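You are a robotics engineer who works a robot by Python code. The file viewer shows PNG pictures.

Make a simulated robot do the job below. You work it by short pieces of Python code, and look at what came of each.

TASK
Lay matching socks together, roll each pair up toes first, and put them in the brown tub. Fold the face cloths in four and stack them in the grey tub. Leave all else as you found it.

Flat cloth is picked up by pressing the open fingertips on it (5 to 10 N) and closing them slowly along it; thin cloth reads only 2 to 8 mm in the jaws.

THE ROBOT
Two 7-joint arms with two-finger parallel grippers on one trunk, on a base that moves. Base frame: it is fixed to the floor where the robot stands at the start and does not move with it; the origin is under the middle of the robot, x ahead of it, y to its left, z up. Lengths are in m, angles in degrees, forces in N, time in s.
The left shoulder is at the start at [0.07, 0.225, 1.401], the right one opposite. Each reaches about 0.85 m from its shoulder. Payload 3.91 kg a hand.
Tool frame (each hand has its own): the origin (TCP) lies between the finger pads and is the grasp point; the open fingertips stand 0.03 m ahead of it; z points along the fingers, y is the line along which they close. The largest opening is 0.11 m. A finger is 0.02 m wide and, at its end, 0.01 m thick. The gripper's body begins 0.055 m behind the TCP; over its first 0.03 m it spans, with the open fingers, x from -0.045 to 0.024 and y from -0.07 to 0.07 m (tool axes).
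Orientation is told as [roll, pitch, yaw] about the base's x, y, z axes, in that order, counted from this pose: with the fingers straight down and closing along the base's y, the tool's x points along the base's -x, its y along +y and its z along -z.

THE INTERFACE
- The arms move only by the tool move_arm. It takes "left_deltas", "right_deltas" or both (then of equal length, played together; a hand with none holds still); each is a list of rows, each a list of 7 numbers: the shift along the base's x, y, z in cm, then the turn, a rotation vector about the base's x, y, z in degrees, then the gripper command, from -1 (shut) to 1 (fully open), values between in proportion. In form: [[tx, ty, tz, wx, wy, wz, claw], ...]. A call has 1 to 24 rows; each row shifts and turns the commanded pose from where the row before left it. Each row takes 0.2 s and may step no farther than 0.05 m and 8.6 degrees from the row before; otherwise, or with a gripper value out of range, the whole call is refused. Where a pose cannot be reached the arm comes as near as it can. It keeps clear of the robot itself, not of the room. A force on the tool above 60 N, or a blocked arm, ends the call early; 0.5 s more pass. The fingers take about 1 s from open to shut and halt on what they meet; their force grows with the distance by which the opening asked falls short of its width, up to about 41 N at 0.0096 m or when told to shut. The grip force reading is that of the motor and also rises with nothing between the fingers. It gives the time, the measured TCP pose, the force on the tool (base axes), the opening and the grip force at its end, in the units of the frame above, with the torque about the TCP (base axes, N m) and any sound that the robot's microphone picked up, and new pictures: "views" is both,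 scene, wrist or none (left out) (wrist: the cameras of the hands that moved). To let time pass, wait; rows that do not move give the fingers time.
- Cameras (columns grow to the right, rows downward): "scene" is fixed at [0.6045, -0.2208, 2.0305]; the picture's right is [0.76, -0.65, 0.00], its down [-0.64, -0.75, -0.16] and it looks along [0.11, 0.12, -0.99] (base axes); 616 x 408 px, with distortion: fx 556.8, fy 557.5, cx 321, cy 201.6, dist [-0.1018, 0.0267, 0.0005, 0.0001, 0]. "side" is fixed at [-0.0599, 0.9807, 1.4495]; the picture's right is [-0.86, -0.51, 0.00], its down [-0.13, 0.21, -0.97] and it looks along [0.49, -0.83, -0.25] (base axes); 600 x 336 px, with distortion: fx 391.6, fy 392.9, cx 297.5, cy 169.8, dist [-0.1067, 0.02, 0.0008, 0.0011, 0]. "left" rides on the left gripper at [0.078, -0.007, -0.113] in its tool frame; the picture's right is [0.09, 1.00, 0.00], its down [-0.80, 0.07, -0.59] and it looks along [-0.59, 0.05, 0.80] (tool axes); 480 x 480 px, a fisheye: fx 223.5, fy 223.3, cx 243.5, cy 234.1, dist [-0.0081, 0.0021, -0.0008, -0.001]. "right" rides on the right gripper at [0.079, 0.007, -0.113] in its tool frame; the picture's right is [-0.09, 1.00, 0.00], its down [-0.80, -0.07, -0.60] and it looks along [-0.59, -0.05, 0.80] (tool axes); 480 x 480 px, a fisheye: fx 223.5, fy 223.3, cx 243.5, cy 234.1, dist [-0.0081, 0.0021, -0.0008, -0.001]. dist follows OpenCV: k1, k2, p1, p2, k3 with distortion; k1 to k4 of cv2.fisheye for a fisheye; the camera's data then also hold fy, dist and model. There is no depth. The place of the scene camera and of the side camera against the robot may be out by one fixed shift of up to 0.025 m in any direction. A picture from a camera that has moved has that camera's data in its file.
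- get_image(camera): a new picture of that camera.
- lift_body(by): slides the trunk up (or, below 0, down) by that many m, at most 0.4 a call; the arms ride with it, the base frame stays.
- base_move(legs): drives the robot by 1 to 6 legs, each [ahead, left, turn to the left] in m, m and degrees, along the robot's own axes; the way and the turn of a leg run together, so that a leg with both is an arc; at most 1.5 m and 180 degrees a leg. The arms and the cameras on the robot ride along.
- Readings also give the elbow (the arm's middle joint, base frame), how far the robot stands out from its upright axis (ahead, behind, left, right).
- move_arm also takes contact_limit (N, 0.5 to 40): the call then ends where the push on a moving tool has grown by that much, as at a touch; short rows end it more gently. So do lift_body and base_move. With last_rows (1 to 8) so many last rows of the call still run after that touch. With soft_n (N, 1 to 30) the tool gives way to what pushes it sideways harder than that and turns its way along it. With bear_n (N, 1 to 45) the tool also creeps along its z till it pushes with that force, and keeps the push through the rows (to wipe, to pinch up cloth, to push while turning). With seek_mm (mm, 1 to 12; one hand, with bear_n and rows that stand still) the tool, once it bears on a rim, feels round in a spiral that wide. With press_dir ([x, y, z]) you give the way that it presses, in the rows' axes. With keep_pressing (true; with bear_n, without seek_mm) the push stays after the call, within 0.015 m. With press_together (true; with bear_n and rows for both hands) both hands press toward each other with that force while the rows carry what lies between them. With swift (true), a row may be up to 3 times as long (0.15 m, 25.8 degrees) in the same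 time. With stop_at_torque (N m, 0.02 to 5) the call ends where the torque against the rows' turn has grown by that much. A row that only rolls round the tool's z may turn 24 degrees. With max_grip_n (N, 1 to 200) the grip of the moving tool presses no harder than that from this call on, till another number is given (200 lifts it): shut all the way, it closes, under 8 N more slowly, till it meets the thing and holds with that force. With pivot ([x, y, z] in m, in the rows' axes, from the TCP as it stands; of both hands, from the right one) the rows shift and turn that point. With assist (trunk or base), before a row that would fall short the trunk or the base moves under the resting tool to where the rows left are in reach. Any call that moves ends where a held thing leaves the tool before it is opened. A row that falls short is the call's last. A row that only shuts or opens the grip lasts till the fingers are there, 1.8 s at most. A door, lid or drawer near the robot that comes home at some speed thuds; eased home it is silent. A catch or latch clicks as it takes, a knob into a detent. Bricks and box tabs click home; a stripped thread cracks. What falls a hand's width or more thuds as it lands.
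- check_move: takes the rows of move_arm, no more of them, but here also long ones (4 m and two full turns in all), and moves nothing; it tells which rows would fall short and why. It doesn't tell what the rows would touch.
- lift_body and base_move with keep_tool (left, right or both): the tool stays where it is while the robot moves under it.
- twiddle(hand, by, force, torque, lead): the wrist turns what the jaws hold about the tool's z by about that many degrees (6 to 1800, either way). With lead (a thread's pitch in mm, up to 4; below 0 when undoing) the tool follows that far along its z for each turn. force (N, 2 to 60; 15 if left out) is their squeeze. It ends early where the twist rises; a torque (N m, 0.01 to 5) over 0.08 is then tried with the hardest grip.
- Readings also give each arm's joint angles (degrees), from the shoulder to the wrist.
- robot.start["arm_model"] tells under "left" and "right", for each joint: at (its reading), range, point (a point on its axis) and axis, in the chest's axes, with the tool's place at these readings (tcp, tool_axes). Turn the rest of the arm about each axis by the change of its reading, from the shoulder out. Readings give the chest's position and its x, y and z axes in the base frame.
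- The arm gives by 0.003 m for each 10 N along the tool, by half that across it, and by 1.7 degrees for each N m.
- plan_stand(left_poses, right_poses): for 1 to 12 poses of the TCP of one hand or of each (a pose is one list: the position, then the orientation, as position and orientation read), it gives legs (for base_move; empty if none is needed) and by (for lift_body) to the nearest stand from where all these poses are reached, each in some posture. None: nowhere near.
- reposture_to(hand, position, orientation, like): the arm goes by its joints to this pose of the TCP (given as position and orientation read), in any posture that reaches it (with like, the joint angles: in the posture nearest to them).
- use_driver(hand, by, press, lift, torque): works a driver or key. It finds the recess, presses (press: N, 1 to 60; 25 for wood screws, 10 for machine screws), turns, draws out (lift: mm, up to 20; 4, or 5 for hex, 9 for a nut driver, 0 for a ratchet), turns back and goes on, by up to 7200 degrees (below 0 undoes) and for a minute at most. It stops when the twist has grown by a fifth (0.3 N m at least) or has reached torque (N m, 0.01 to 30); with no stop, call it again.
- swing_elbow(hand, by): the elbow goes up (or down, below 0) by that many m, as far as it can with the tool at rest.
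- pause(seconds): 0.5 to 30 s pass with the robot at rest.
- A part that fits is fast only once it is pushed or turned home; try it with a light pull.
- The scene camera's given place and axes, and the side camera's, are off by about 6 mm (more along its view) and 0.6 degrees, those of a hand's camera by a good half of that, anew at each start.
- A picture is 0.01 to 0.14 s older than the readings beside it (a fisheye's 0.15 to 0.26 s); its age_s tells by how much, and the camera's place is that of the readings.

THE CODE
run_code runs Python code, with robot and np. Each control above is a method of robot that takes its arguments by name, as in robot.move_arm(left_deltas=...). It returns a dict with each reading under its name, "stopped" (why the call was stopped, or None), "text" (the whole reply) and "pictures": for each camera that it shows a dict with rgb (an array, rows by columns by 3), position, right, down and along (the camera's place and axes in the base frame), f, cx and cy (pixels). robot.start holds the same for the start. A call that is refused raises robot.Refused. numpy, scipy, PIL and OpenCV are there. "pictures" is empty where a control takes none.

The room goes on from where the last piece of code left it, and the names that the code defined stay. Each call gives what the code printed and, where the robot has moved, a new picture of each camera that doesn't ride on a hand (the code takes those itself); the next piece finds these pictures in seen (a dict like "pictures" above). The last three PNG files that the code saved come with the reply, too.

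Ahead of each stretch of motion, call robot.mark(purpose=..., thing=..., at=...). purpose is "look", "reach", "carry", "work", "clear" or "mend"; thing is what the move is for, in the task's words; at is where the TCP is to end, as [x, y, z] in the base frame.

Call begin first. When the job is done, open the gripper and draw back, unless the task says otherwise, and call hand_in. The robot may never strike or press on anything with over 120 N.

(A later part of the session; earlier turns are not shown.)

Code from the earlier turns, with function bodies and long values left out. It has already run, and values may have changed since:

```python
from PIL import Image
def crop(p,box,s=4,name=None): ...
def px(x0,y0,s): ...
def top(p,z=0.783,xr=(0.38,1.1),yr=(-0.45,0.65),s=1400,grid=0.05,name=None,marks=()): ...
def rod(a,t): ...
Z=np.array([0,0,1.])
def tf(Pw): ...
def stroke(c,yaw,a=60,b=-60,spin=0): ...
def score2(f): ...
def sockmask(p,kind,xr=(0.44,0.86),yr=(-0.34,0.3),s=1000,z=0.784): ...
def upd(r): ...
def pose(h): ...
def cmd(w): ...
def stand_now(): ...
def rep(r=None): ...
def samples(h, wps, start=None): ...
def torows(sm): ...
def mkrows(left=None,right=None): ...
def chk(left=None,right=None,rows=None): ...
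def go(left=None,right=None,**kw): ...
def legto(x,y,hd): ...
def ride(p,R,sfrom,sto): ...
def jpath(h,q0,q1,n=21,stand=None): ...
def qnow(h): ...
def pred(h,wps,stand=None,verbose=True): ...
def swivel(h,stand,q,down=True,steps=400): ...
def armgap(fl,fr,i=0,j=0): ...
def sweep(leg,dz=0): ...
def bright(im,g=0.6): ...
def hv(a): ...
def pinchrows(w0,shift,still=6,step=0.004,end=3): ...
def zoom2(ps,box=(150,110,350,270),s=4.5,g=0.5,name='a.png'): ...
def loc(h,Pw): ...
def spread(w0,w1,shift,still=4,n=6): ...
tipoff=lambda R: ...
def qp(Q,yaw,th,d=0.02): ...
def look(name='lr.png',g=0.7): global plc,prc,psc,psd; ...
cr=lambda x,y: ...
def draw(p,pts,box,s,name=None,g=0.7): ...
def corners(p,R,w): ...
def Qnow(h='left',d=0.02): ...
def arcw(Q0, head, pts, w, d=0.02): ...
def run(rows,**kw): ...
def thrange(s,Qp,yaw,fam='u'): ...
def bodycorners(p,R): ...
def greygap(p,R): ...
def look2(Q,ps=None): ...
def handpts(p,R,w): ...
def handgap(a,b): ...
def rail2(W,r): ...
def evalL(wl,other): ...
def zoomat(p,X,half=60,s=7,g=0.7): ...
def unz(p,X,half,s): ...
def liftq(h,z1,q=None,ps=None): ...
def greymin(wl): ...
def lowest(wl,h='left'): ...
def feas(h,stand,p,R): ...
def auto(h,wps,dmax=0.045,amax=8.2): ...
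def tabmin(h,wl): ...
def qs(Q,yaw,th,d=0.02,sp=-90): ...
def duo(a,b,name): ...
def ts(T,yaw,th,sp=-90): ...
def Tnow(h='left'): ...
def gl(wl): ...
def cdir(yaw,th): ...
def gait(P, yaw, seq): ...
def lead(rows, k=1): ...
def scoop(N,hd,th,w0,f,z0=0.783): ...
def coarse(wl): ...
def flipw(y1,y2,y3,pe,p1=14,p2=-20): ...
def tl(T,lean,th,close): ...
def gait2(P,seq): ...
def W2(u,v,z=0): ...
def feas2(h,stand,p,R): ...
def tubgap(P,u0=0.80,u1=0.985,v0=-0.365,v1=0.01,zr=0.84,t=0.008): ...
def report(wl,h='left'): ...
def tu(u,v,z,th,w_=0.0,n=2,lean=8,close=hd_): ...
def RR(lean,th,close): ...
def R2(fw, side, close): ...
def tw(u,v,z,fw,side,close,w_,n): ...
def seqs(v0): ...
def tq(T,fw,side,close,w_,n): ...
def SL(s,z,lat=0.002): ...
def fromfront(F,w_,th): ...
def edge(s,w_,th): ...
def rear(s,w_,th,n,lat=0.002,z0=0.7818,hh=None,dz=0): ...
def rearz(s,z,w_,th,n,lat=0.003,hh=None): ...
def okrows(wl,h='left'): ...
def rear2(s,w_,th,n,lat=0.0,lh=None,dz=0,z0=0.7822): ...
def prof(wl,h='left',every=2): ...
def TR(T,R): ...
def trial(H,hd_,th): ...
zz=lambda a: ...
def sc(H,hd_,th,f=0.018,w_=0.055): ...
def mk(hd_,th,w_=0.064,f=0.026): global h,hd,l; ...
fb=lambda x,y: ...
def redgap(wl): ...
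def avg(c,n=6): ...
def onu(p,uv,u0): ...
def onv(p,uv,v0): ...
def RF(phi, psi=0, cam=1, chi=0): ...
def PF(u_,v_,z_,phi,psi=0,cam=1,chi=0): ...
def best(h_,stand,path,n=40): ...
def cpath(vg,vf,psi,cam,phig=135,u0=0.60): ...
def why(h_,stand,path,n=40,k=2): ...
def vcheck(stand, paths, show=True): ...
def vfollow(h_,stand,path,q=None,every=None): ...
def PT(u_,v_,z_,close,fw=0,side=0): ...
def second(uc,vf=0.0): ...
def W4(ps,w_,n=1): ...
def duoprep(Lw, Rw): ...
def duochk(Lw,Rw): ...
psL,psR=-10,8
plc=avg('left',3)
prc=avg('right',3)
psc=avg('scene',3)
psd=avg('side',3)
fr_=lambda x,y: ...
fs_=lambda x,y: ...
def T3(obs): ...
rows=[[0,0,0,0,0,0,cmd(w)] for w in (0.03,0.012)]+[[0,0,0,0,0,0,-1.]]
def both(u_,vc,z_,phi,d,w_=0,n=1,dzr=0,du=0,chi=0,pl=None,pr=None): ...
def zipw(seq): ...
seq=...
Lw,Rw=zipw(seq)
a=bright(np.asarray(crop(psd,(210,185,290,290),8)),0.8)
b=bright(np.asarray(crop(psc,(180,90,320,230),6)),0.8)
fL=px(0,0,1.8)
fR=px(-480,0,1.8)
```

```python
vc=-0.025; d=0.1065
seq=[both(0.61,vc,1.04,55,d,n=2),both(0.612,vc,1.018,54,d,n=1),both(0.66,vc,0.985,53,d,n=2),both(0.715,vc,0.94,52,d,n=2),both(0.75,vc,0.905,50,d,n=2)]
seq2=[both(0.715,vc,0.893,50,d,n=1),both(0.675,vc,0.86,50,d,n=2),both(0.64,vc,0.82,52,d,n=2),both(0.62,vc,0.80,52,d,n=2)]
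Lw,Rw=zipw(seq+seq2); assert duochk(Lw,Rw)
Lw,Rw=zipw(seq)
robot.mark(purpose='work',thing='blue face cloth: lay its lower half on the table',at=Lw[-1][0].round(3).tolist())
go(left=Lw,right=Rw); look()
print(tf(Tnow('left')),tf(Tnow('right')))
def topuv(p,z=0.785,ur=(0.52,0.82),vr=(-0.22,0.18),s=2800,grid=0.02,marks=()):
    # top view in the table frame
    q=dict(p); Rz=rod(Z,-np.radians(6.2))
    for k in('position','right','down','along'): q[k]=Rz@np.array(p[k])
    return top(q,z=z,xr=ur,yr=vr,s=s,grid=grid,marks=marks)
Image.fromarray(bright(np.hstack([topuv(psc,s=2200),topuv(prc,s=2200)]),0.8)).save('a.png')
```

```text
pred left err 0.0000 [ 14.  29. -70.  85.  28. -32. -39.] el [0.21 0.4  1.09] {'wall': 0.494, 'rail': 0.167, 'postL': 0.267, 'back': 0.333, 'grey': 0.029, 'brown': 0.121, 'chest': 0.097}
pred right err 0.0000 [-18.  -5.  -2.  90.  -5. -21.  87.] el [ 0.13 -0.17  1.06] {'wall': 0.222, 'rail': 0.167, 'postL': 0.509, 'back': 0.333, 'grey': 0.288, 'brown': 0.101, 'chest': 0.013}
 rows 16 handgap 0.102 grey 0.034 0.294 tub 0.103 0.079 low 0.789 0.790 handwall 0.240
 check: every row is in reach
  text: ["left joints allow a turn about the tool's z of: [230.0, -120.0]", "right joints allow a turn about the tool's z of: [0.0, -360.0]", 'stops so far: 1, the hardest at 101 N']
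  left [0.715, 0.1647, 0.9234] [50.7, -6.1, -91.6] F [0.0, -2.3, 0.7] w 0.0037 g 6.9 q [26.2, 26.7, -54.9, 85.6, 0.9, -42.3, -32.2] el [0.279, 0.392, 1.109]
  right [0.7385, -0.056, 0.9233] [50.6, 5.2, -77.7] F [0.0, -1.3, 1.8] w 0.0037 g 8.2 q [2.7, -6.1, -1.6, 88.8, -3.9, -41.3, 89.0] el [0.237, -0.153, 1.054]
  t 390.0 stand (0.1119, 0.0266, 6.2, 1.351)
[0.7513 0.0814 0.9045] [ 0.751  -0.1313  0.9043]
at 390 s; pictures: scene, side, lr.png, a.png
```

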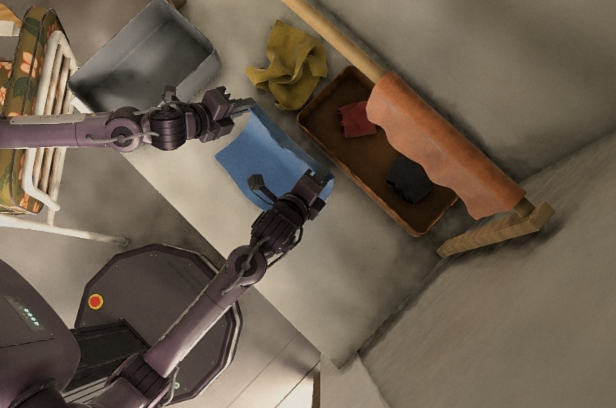

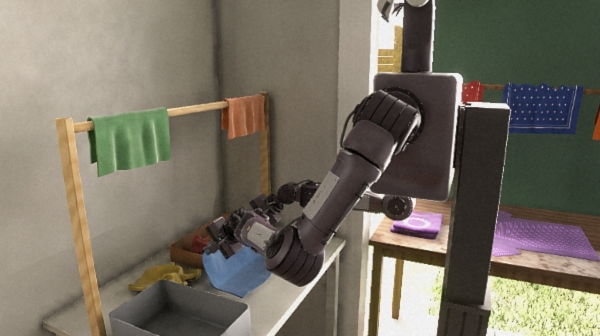

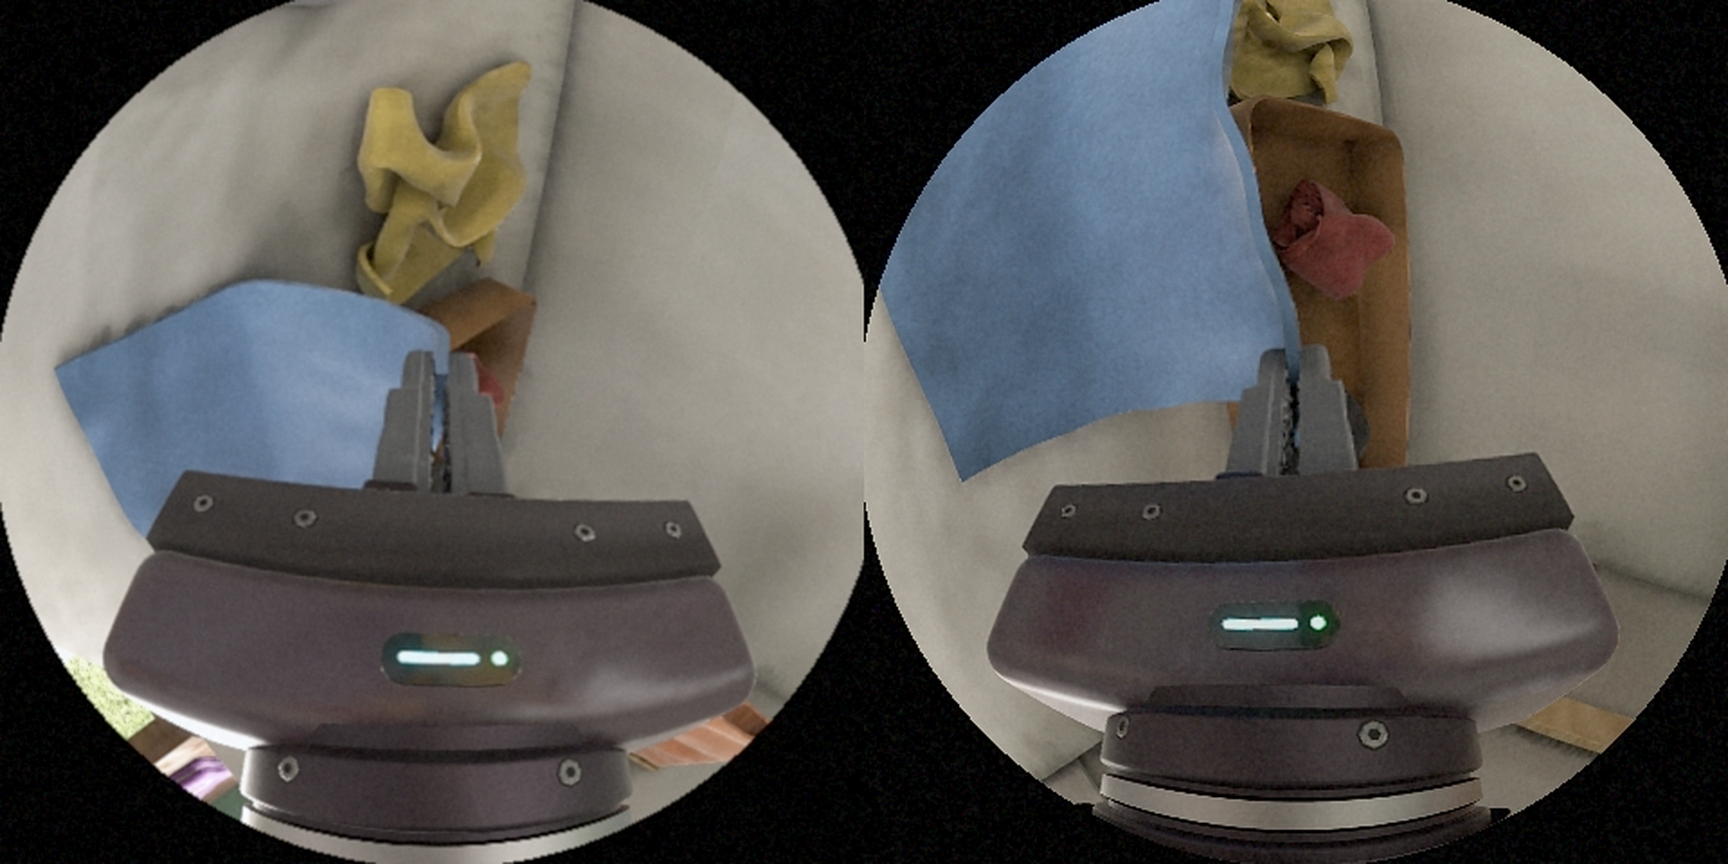

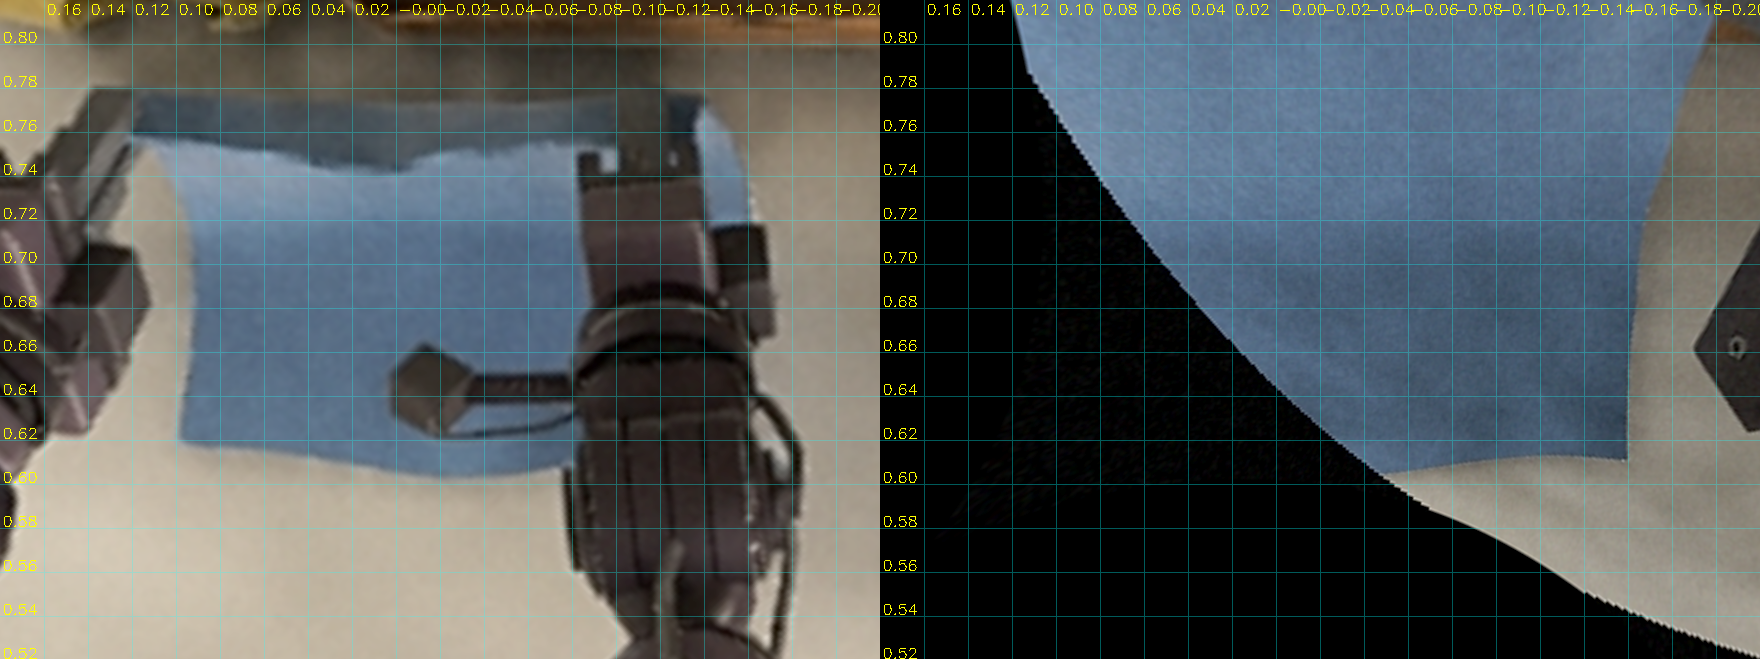

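```python
vc=-0.024
seq2=[both(0.72,vc,0.895,50,d,n=1),both(0.68,vc,0.862,50,d,n=2,du=0.002),both(0.648,vc,0.822,52,d,n=2,du=0.004),both(0.63,vc,0.802,53,d,n=2,du=0.004)]
Lw,Rw=zipw(seq2); assert duochk(Lw,Rw)
robot.mark(purpose='work',thing='blue face cloth: fold it in half',at=Lw[-1][0].round(3).tolist())
go(left=Lw,right=Rw); look()
print(tf(Tnow('left')),tf(Tnow('right')))
Image.fromarray(bright(np.hstack([topuv(psc,z=0.79,s=2200),topuv(plc,z=0.787,s=2200)]),0.8)).save('a.png')
```

```text
pred left err 0.0000 [ 15.  29. -70.  83.  27. -31. -39.] el [0.22 0.39 1.09] {'wall': 0.493, 'rail': 0.171, 'postL': 0.267, 'back': 0.332, 'grey': 0.028, 'brown': 0.12, 'chest': 0.118}
pred right err 0.0000 [-17.  -5.  -2.  89.  -4. -20.  88.] el [ 0.13 -0.17  1.06] {'wall': 0.221, 'rail': 0.172, 'postL': 0.509, 'back': 0.332, 'grey': 0.287, 'brown': 0.1, 'chest': 0.015}
 rows 7 handgap 0.110 grey 0.033 0.293 tub 0.101 0.078 low 0.791 0.792 handwall 0.240
 check: every row is in reach
  text: ["left joints allow a turn about the tool's z of: [210.0, -180.0]", "right joints allow a turn about the tool's z of: [10.0, -360.0]", 'stops so far: 1, the hardest at 101 N']
  left [0.5969, 0.1525, 0.8197] [53.2, -6.0, -92.0] F [-1.2, -0.1, 4.1] w 0.0037 g 7.4 q [14.9, 29.3, -70.5, 84.2, 27.5, -31.3, -38.5] el [0.223, 0.396, 1.092]
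  right [0.6133, -0.0697, 0.8205] [52.7, 4.9, -77.6] F [1.3, -1.1, 0.0] w 0.0037 g 8.2 q [-17.7, -5.1, -2.4, 90.3, -4.4, -20.5, 87.5] el [0.133, -0.17, 1.061]
  t 391.8 stand (0.1119, 0.0266, 6.2, 1.3517)
[0.6334 0.0819 0.8018] [ 0.6257 -0.1314  0.8024]
at 392 s; pictures: scene, side, lr.png, a.png
```

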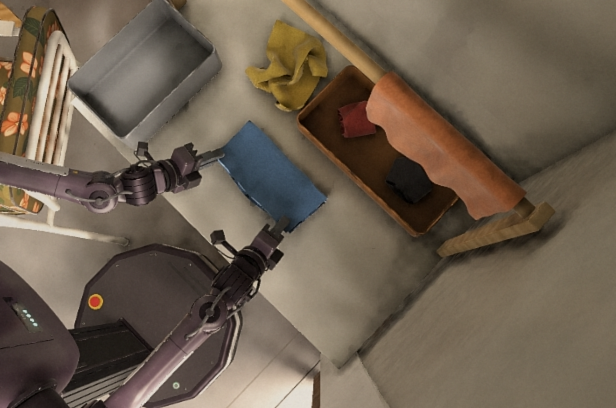

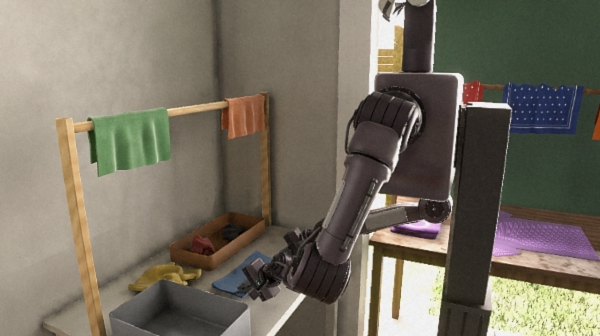

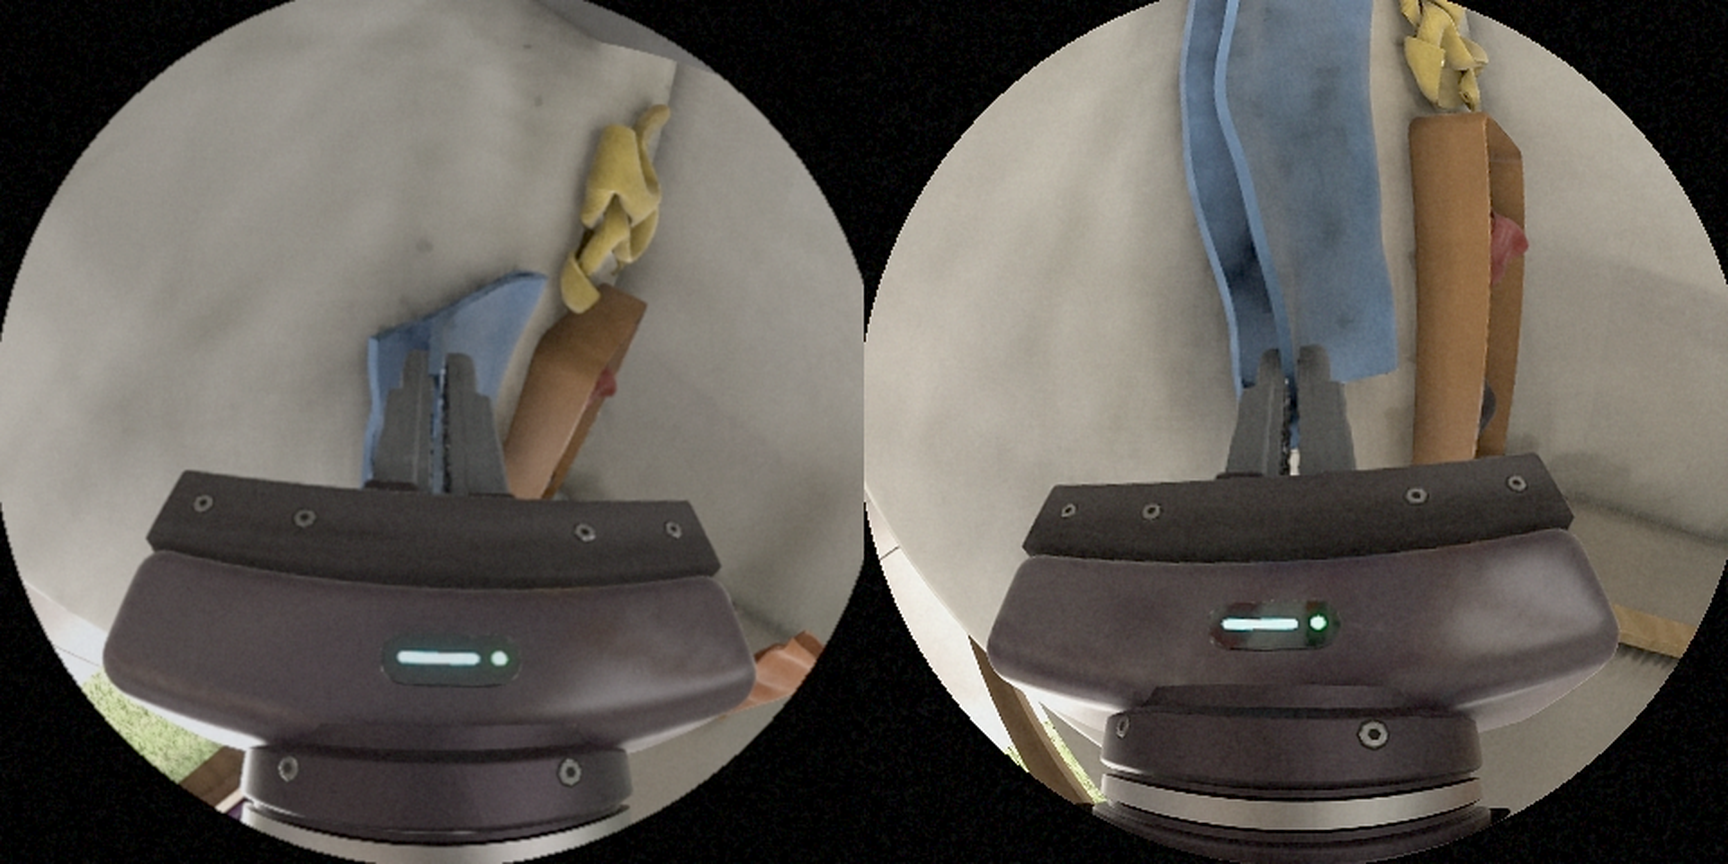

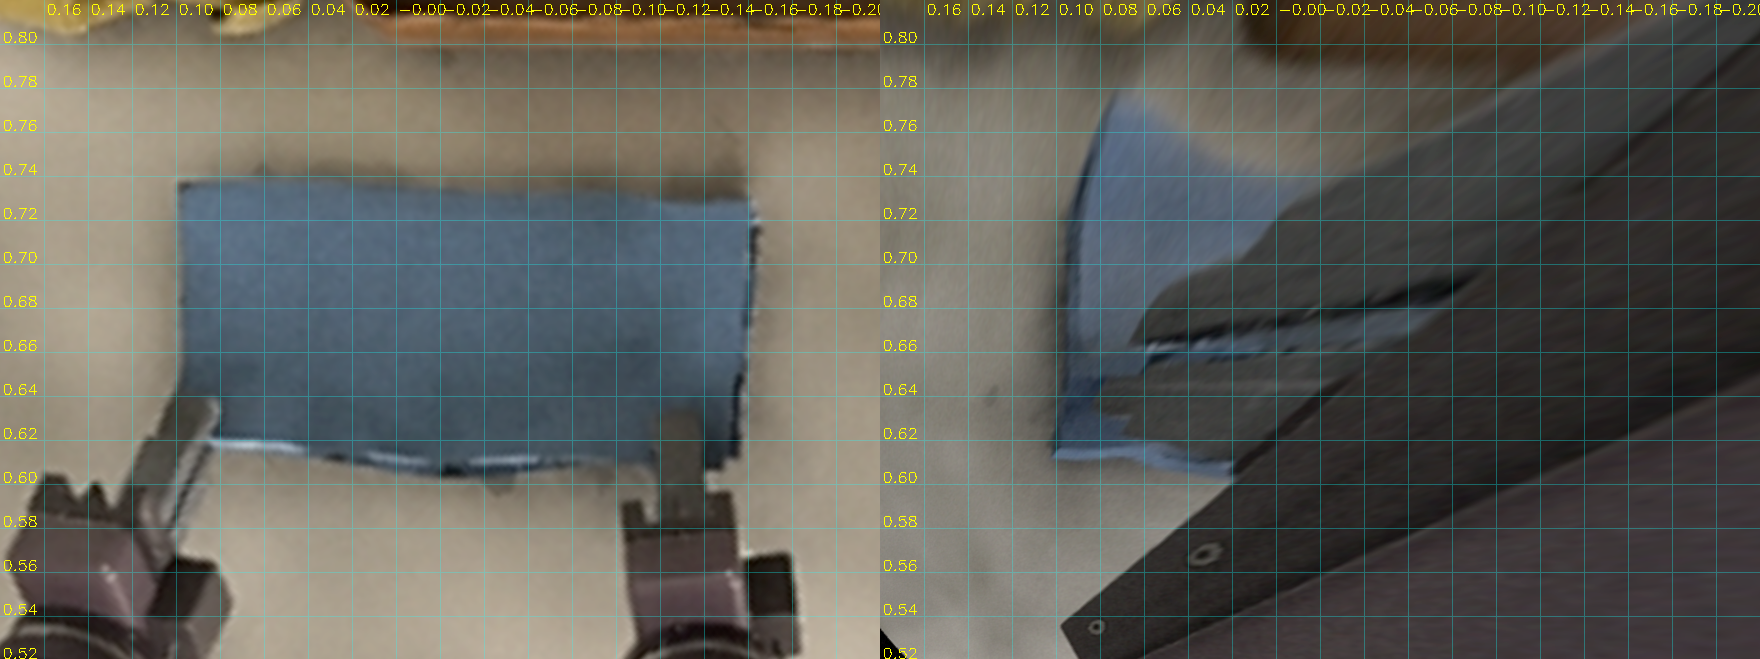

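```python
def release(w_=0.014,back=0.032):
    out=[]
    for h_ in('left','right'):
        p_,R_=pose(h_); dirb=-(0.8*R_[:,2]+0.3*hv(6.2)); dirb/=np.linalg.norm(dirb)
        out.append([(p_,R_,w_,1),(p_,R_,w_,1),(p_+back*dirb,R_,w_,2)])
    return out
Lr,Rr=release()
uc,vcc,cls=0.672,-0.031,94.5
for nm,mid in [('a',[PF(0.62,0.07,0.87,40,-20,1)]),('b',[PT(0.62,0.07,0.87,40,25,25)]),('c',[PT(0.63,0.05,0.88,25,10,15)])]:
    Lw=Lr+W4(mid+[PT(uc,vcc,0.82,cls)],0.04); Rw=Rr+W4([PF(0.585,-0.18,0.88,55,8,1),PF(0.59,-0.22,0.93,60,8,1)],0.03)
    Lw,Rw=duoprep(Lw,Rw); print(nm); duochk(Lw,Rw)
    rest=[PT(uc,vcc,0.785,cls),PT(uc-0.01,vcc+0.03,0.94,85),PT(0.69,0.2,1.02,40),PT(0.73,0.343,0.99,6.2,30),PT(0.72,0.343,0.9,6.2,40),PT(0.645,0.343,0.80,6.2,28),PT(0.6,0.33,0.95,6.2,35)]
    path=[w[:2] for w in Lw[2:]]+rest
    vfollow('left',stand_now(),path); vcheck(stand_now(),{'left':path,'right':[w[:2] for w in Rw[2:]]})
```

```text
a
pred left err 0.0000 [ 37. -19. -22.  36.   5. -77.  23.] el [0.35 0.17 1.14] {'wall': 0.332, 'rail': 0.146, 'postL': 0.326, 'back': 0.347, 'grey': 0.026, 'brown': 0.101, 'chest': 0.003}
pred right err 0.0000 [-31.   2.  10. 116. -19. -24. 101.] el [ 0.07 -0.22  1.08] {'wall': 0.139, 'rail': 0.287, 'postL': 0.565, 'back': 0.459, 'grey': 0.288, 'brown': 0.184, 'chest': 0.016}
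 rows 19 handgap 0.112 grey 0.033 0.293 tub 0.105 0.162 low 0.786 0.786 handwall 0.151
 check: every row is in reach
   left err 0.008 [-7, -15, 30, 117, -33, -72, -91] {'wall': 0.33, 'chest': -0.01, 'grey': -0.04, 'rail': 0.05}
   check: left hand would fall short: row 4, 5, 6, 7, 8, 9 (row 4: the arm would meet the robot's body; short by 0.023 m and 0.0 degrees; another posture of the arm reaches the last pose; with assist the robot looks for a place from which the rows are in reach)
b
pred left err 0.0000 [ 40. -16. -25.  34. -19. -76.  46.] el [0.36 0.19 1.14] {'wall': 0.332, 'rail': 0.146, 'postL': 0.316, 'back': 0.347, 'grey': 0.026, 'brown': 0.101, 'chest': 0.016}
pred right err 0.0000 [-31.   2.  10. 116. -19. -24. 101.] el [ 0.07 -0.22  1.08] {'wall': 0.139, 'rail': 0.287, 'postL': 0.565, 'back': 0.459, 'grey': 0.288, 'brown': 0.184, 'chest': 0.016}
 rows 19 handgap 0.112 grey 0.033 0.293 tub 0.105 0.162 low 0.786 0.786 handwall 0.151
 check: every row is in reach
   left err 0.008 [-7, -15, 30, 117, -33, -72, -91] {'wall': 0.33, 'chest': -0.01, 'grey': -0.04, 'rail': 0.05}
   check: left hand would fall short: row 4, 5, 6, 7, 8 (row 4: the arm would meet the robot's body; short by 0.016 m and 0.0 degrees; another posture of the arm reaches the last pose; with assist the robot looks for a place from which the rows are in reach)
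c
pred left err 0.0000 [ 38. -17. -24.  36.  -8. -77.  35.] el [0.36 0.18 1.14] {'wall': 0.332, 'rail': 0.146, 'postL': 0.302, 'back': 0.347, 'grey': 0.026, 'brown': 0.101, 'chest': 0.009}
pred right err 0.0000 [-31.   2.  10. 116. -19. -24. 101.] el [ 0.07 -0.22  1.08] {'wall': 0.139, 'rail': 0.287, 'postL': 0.565, 'back': 0.459, 'grey': 0.288, 'brown': 0.184, 'chest': 0.016}
 rows 20 handgap 0.112 grey 0.033 0.293 tub 0.105 0.162 low 0.786 0.786 handwall 0.151
 check: every row is in reach
   left err 0.008 [-7, -15, 30, 117, -33, -72, -91] {'wall': 0.33, 'chest': -0.01, 'grey': -0.04, 'rail': 0.05}
   check: left hand would fall short: row 4, 5, 6, 7, 8, 9 (row 4: the arm would meet the robot's body; short by 0.023 m and 0.0 degrees; another posture of the arm reaches the last pose; with assist the robot looks for a place from which the rows are in reach)
at 392 s; pictures: scene, side
```

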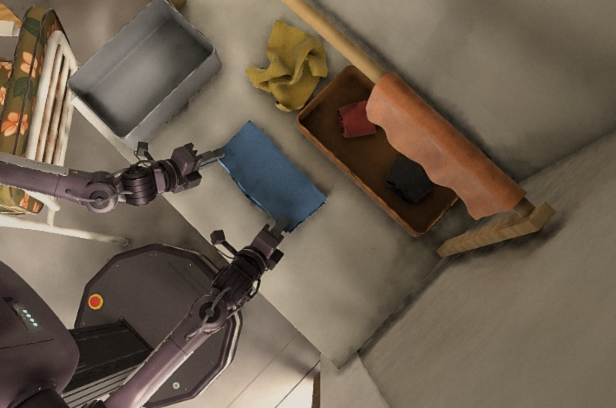

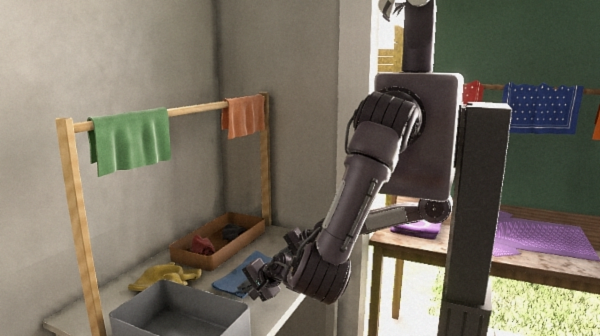

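```python
s0=stand_now(); s1=s0[:3]+(s0[3]-0.06,)
Lw=Lr+W4([PT(0.63,0.05,0.875,35,15,20),PT(uc,vcc,0.865,cls)],0.04); Rw=Rr+W4([PF(0.585,-0.18,0.89,55,8,1),PF(0.59,-0.22,0.97,60,8,1)],0.03)
Lw,Rw=duoprep(Lw,Rw); duochk(Lw,Rw)
rest=[PT(uc,vcc,0.785,cls),PT(uc-0.01,vcc+0.03,0.94,85),PT(0.70,0.2,1.02,40,20),PT(0.73,0.343,0.99,6.2,35),PT(0.73,0.343,0.9,6.2,45),PT(0.645,0.343,0.80,6.2,28),PT(0.6,0.33,0.95,6.2,35)]
pre=[(w[0]-[0,0,0.06],w[1]) for w in Lw[2:]]
f=vfollow('left',s1,pre+rest,every=6); vcheck(s1,{'left':pre+rest,'right':[(w[0]-[0,0,0.06],w[1]) for w in Rw[2:]]})
```

```text
pred left err 0.0000 [ 36. -16. -23.  47. -17. -86.  43.] el [0.35 0.19 1.13] {'wall': 0.332, 'rail': 0.114, 'postL': 0.3, 'back': 0.347, 'grey': 0.026, 'brown': 0.118, 'chest': 0.008}
pred right err 0.0000 [-31.   3.  11. 123. -22. -30. 104.] el [ 0.07 -0.22  1.09] {'wall': 0.137, 'rail': 0.268, 'postL': 0.565, 'back': 0.459, 'grey': 0.288, 'brown': 0.184, 'chest': 0.016}
 rows 19 handgap 0.112 grey 0.033 0.293 tub 0.120 0.162 low 0.786 0.786 handwall 0.151
 check: every row is in reach
   left err 0.000 [11, -19, 46, 119, -82, -85, -57] {'wall': 0.33, 'chest': -0.02, 'grey': -0.04, 'rail': 0.07}
       0 [0.63 0.08 0.74] [15, 29, -70, 83, 27, -31, -38] [0.22 0.39 1.03]
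       6 [0.62 0.07 0.79] [10, 24, -41, 95, -20, -53, -8] [0.21 0.38 1.02]
       12 [0.65 0.02 0.81] [18, -4, -18, 77, -43, -78, 23] [0.27 0.25 1.01]
       18 [ 0.67 -0.03  0.78] [37, -16, -24, 42, -16, -82, 42] [0.35 0.19 1.07]
       24 [ 0.66 -0.    0.94] [32, -19, -13, 73, -26, -110, 35] [0.33 0.18 1.06]
       30 [0.69 0.15 1.  ] [27, -13, 3, 95, -43, -112, -4] [0.32 0.21 1.04]
       36 [0.72 0.31 1.  ] [26, -3, 26, 97, -65, -91, -44] [0.3  0.27 1.03]
       42 [0.71 0.34 0.88] [3, 20, 7, 96, -34, -52, -55] [0.18 0.37 1.01]
       48 [0.63 0.34 0.85] [-4, 15, 15, 103, -50, -62, -48] [0.15 0.34 1.  ]
   check: every row is in reach
at 392 s; pictures: scene, side
```

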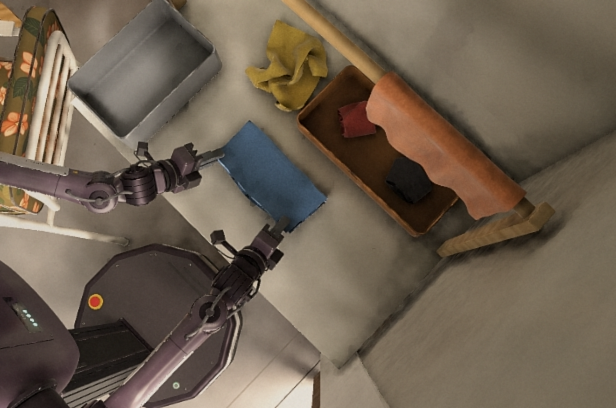

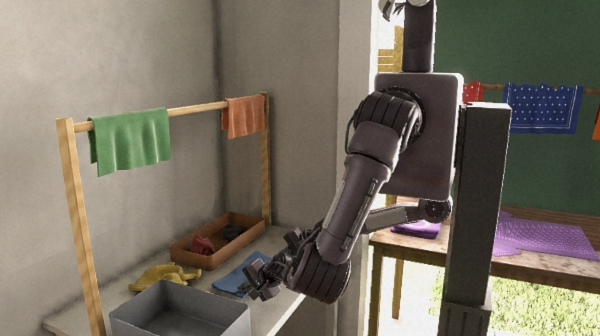

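```python
robot.mark(purpose='reach',thing='blue face cloth: let go of the hem and go to its middle for the second fold',at=Lw[-1][0].round(3).tolist())
go(left=Lw,right=Rw); look()
print(tf(Tnow('left')),tf(Tnow('right')))
Image.fromarray(bright(np.hstack([topuv(psc,z=0.79,s=2200),topuv(plc,z=0.79,s=2200,marks=[tf(Tnow())])]),0.8)).save('a.png')
```

```text
text: ["left joints allow a turn about the tool's z of: [340.0, 0.0]", "right joints allow a turn about the tool's z of: [40.0, -320.0]", 'stops so far: 1, the hardest at 101 N']
  left [0.6713, 0.043, 0.8949] [0.0, 0.4, 4.5] F [-0.7, -1.4, 0.6] w 0.0394 g 0.0 q [39.6, -13.7, -22.3, 43.6, -41.5, -83.4, 65.5] el [0.367, 0.201, 1.14]
  right [0.585, -0.1618, 0.9852] [60.7, 4.1, -77.0] F [0.9, -1.1, 0.3] w 0.0299 g 0.0 q [-32.4, 2.4, 10.6, 124.0, -21.3, -28.8, 103.6] el [0.066, -0.22, 1.088]
  t 397.8 stand (0.1119, 0.0266, 6.2, 1.3515)
[ 0.6718 -0.0297  0.8649] [ 0.59   -0.2199  0.9706]
at 398 s; pictures: scene, side, lr.png, a.png
```

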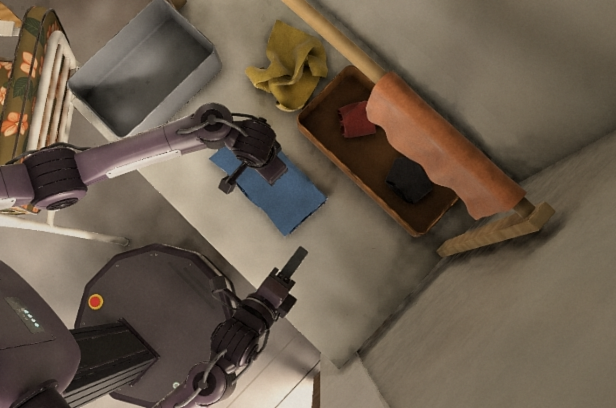

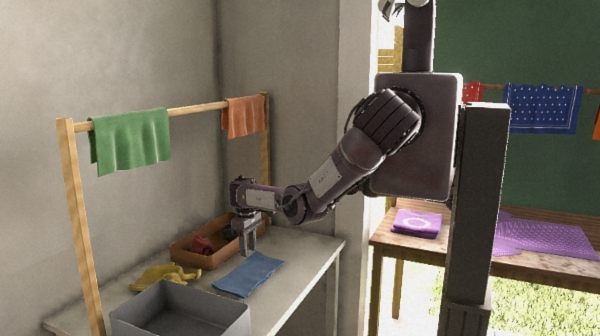

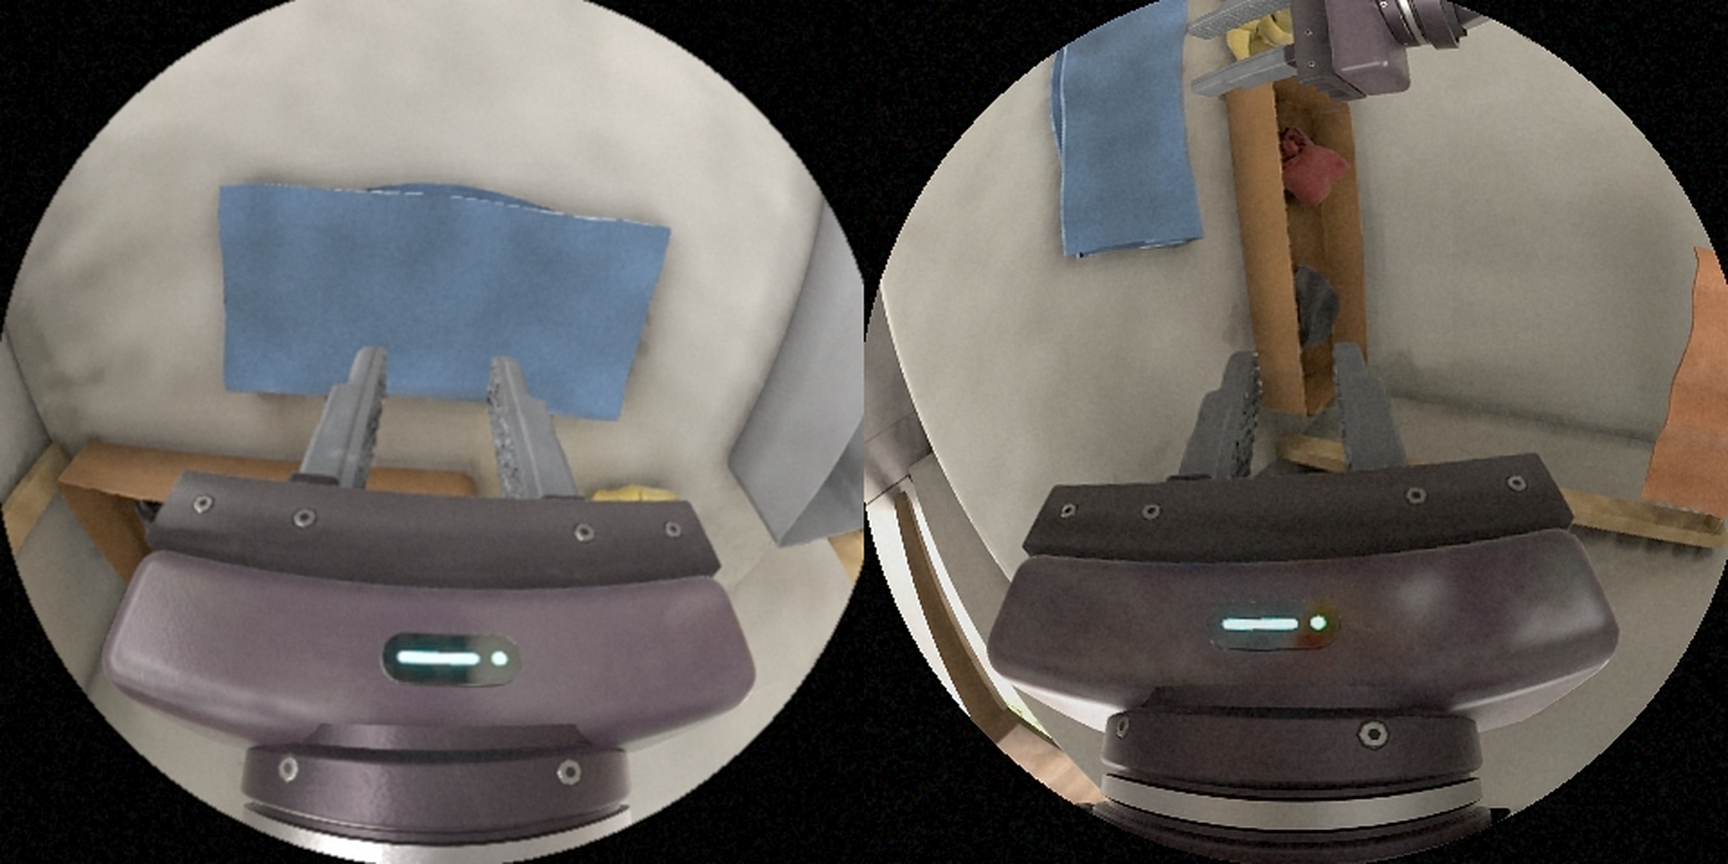

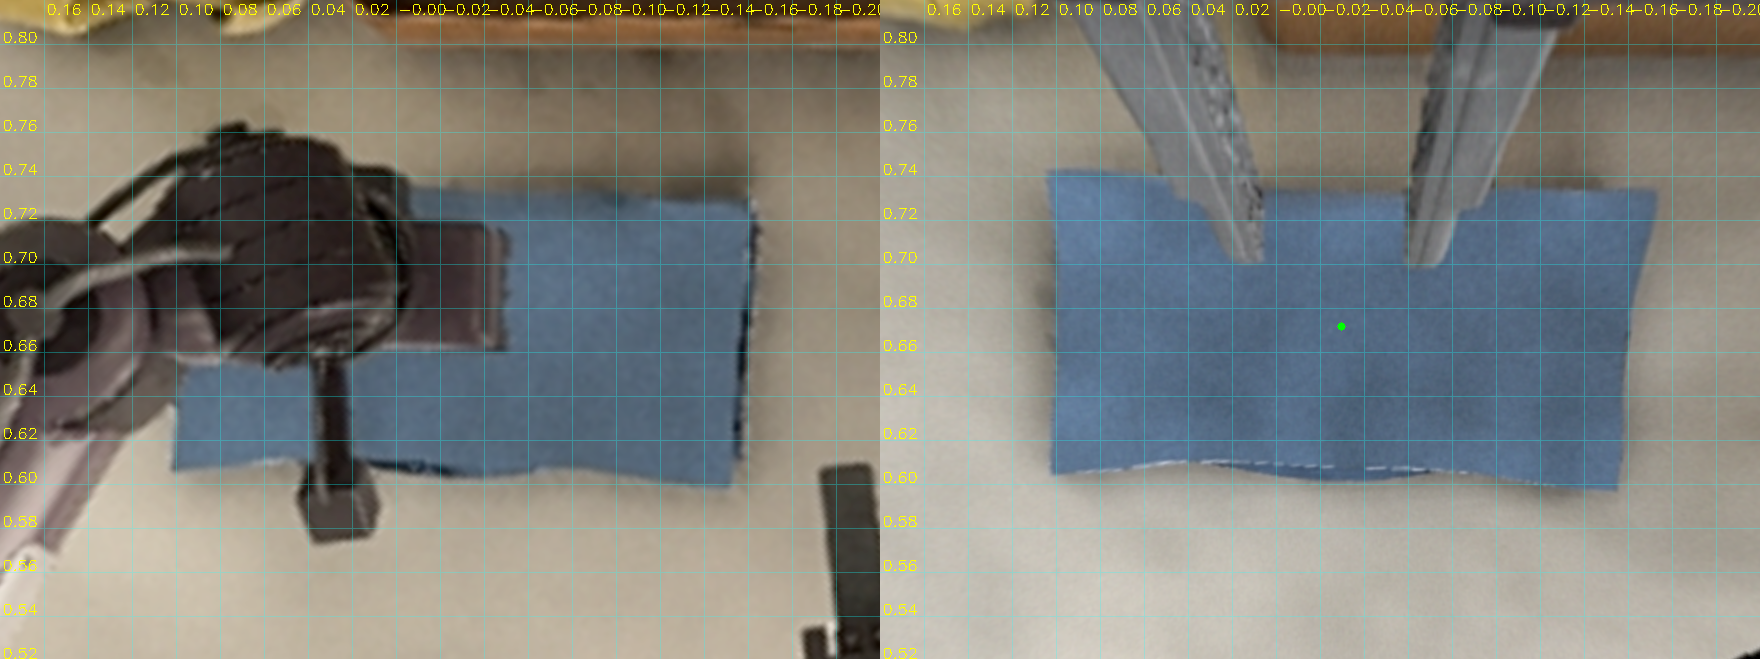

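```python
tp=PT(0.672,-0.030,0.792,94.3)
robot.mark(purpose='reach',thing='blue face cloth: its middle line',at=tp[0].round(3).tolist())
r=upd(robot.lift_body(by=-0.055)); rep(r)
wl=auto('left',[(*tp,0.06,2)]); ok,t=okrows(wl); print(t); assert ok
go(left=wl)
robot.mark(purpose='work',thing='blue face cloth: pinch up the second fold',at=tp[0].round(3).tolist())
run({'left':pinchrows(0.06,[0,0,0],still=4,step=0.007,end=1)},bear_n=7); look()
print(tf(Tnow('left')))
```

```text
text: ['stops so far: 1, the hardest at 101 N']
  left [0.671, 0.0426, 0.841] [0.0, 0.3, 4.4] F [-0.8, -0.6, 2.8] w 0.0394 g 0.0 q [39.9, -13.6, -22.3, 43.4, -43.0, -83.4, 66.9] el [0.368, 0.201, 1.086]
  right [0.5848, -0.1615, 0.9304] [60.7, 4.1, -77.0] F [0.8, -0.9, 0.8] w 0.0299 g 0.0 q [-32.4, 2.7, 10.4, 124.1, -21.0, -28.9, 103.9] el [0.066, -0.222, 1.033]
  t 399.0 stand (0.1119, 0.0266, 6.2, 1.2959)
every row is in reach
  text: ["left joints allow a turn about the tool's z of: [240.0, -10.0]", 'stops so far: 1, the hardest at 101 N']
  left [0.6717, 0.0428, 0.8213] [0.1, -0.3, 4.5] F [-1.3, -2.3, 1.9] w 0.0595 g 0.1 q [40.6, -13.0, -25.7, 40.1, -39.9, -78.9, 65.6] el [0.37, 0.204, 1.087]
  right [0.5851, -0.1617, 0.9296] [60.7, 4.1, -77.0] F [0.5, -0.8, 0.9] w 0.0299 g 0.1 q [-32.4, 2.7, 10.4, 124.0, -21.0, -28.8, 103.9] el [0.066, -0.222, 1.033]
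  t 400.3 stand (0.1119, 0.0266, 6.2, 1.2959)
  text: ["left joints allow a turn about the tool's z of: [220.0, -10.0]", 'stops so far: 1, the hardest at 101 N']
  left [0.6722, 0.0429, 0.8192] [-0.1, -0.1, 4.8] F [-0.3, -2.5, 8.2] w 0.0099 g 41.0 q [41.0, -13.2, -25.5, 38.9, -39.0, -78.3, 64.9] el [0.371, 0.203, 1.089]
  right [0.5847, -0.1617, 0.9297] [60.7, 4.1, -77.0] F [0.7, -0.9, 0.8] w 0.0299 g 0.0 q [-32.3, 2.7, 10.4, 123.9, -21.0, -28.8, 103.9] el [0.066, -0.222, 1.032]
  t 410.0 stand (0.1119, 0.0266, 6.2, 1.2959)
[ 0.673  -0.03    0.7892]
at 410 s; pictures: scene, side, lr.png
```

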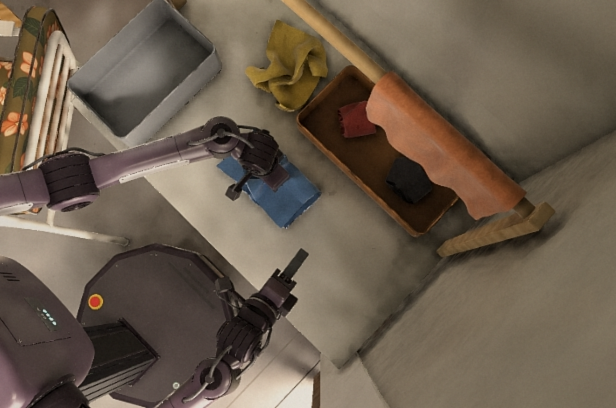

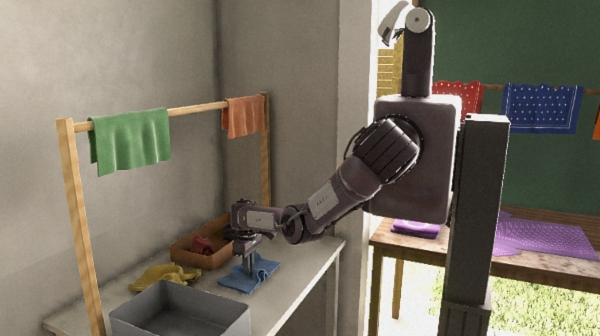

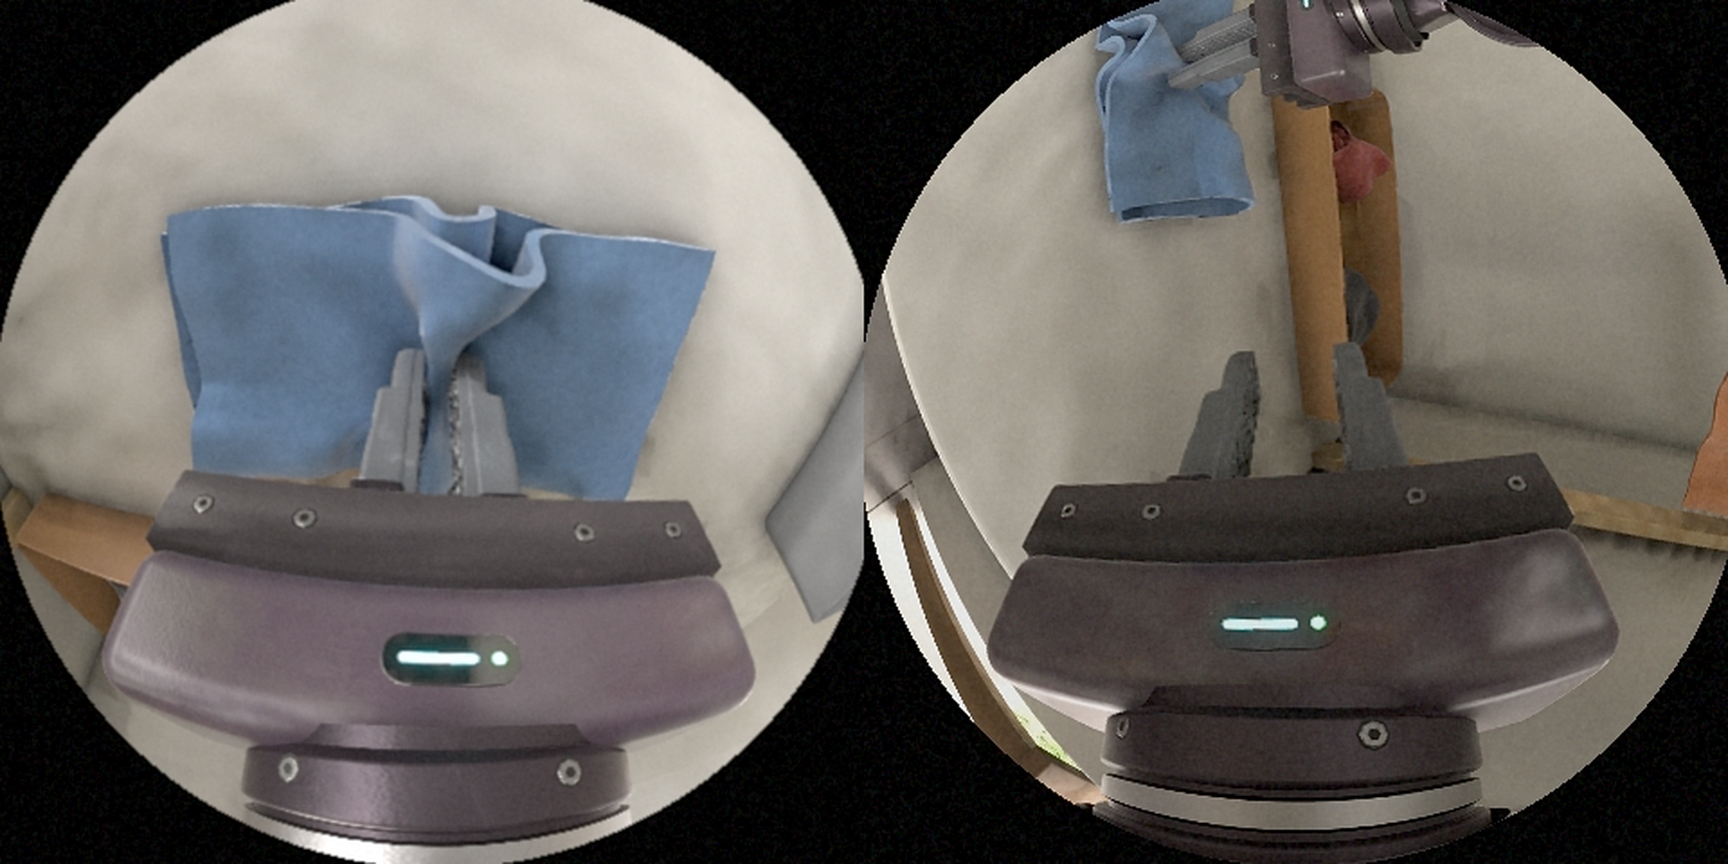

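```python
wl=auto('left',[(*PT(0.672,-0.029,0.84,94.3),0,3)]); ok,t=okrows(wl); print(t); assert ok
robot.mark(purpose='work',thing='blue face cloth: lift its middle so the halves fall together',at=wl[-1][0].round(3).tolist())
go(left=wl); look()
X=W2(0.67,-0.03,0.81)
Image.fromarray(np.hstack([zoomat(psd,X,42,10,0.8),bright(np.asarray(crop(prc,(100,0,240,140),6)),0.8)])).save('a.png')
```

```text
every row is in reach
  text: ["left joints allow a turn about the tool's z of: [340.0, 0.0]", 'stops so far: 1, the hardest at 101 N']
  left [0.6706, 0.0446, 0.8664] [0.1, 0.0, 4.3] F [-1.2, -1.2, 0.8] w 0.0085 g 35.9 q [41.2, -14.0, -19.3, 45.3, -54.3, -86.9, 76.2] el [0.3731, 0.201, 1.091]
  right [0.5851, -0.1618, 0.9295] [60.7, 4.1, -77.0] F [0.8, -0.6, 1.0] w 0.0299 g 0.1 q [-32.4, 2.7, 10.4, 124.0, -21.0, -28.8, 103.9] el [0.066, -0.222, 1.033]
  t 411.4 stand (0.1119, 0.0266, 6.2, 1.2958)
at 412 s; pictures: scene, side, lr.png, a.png
```

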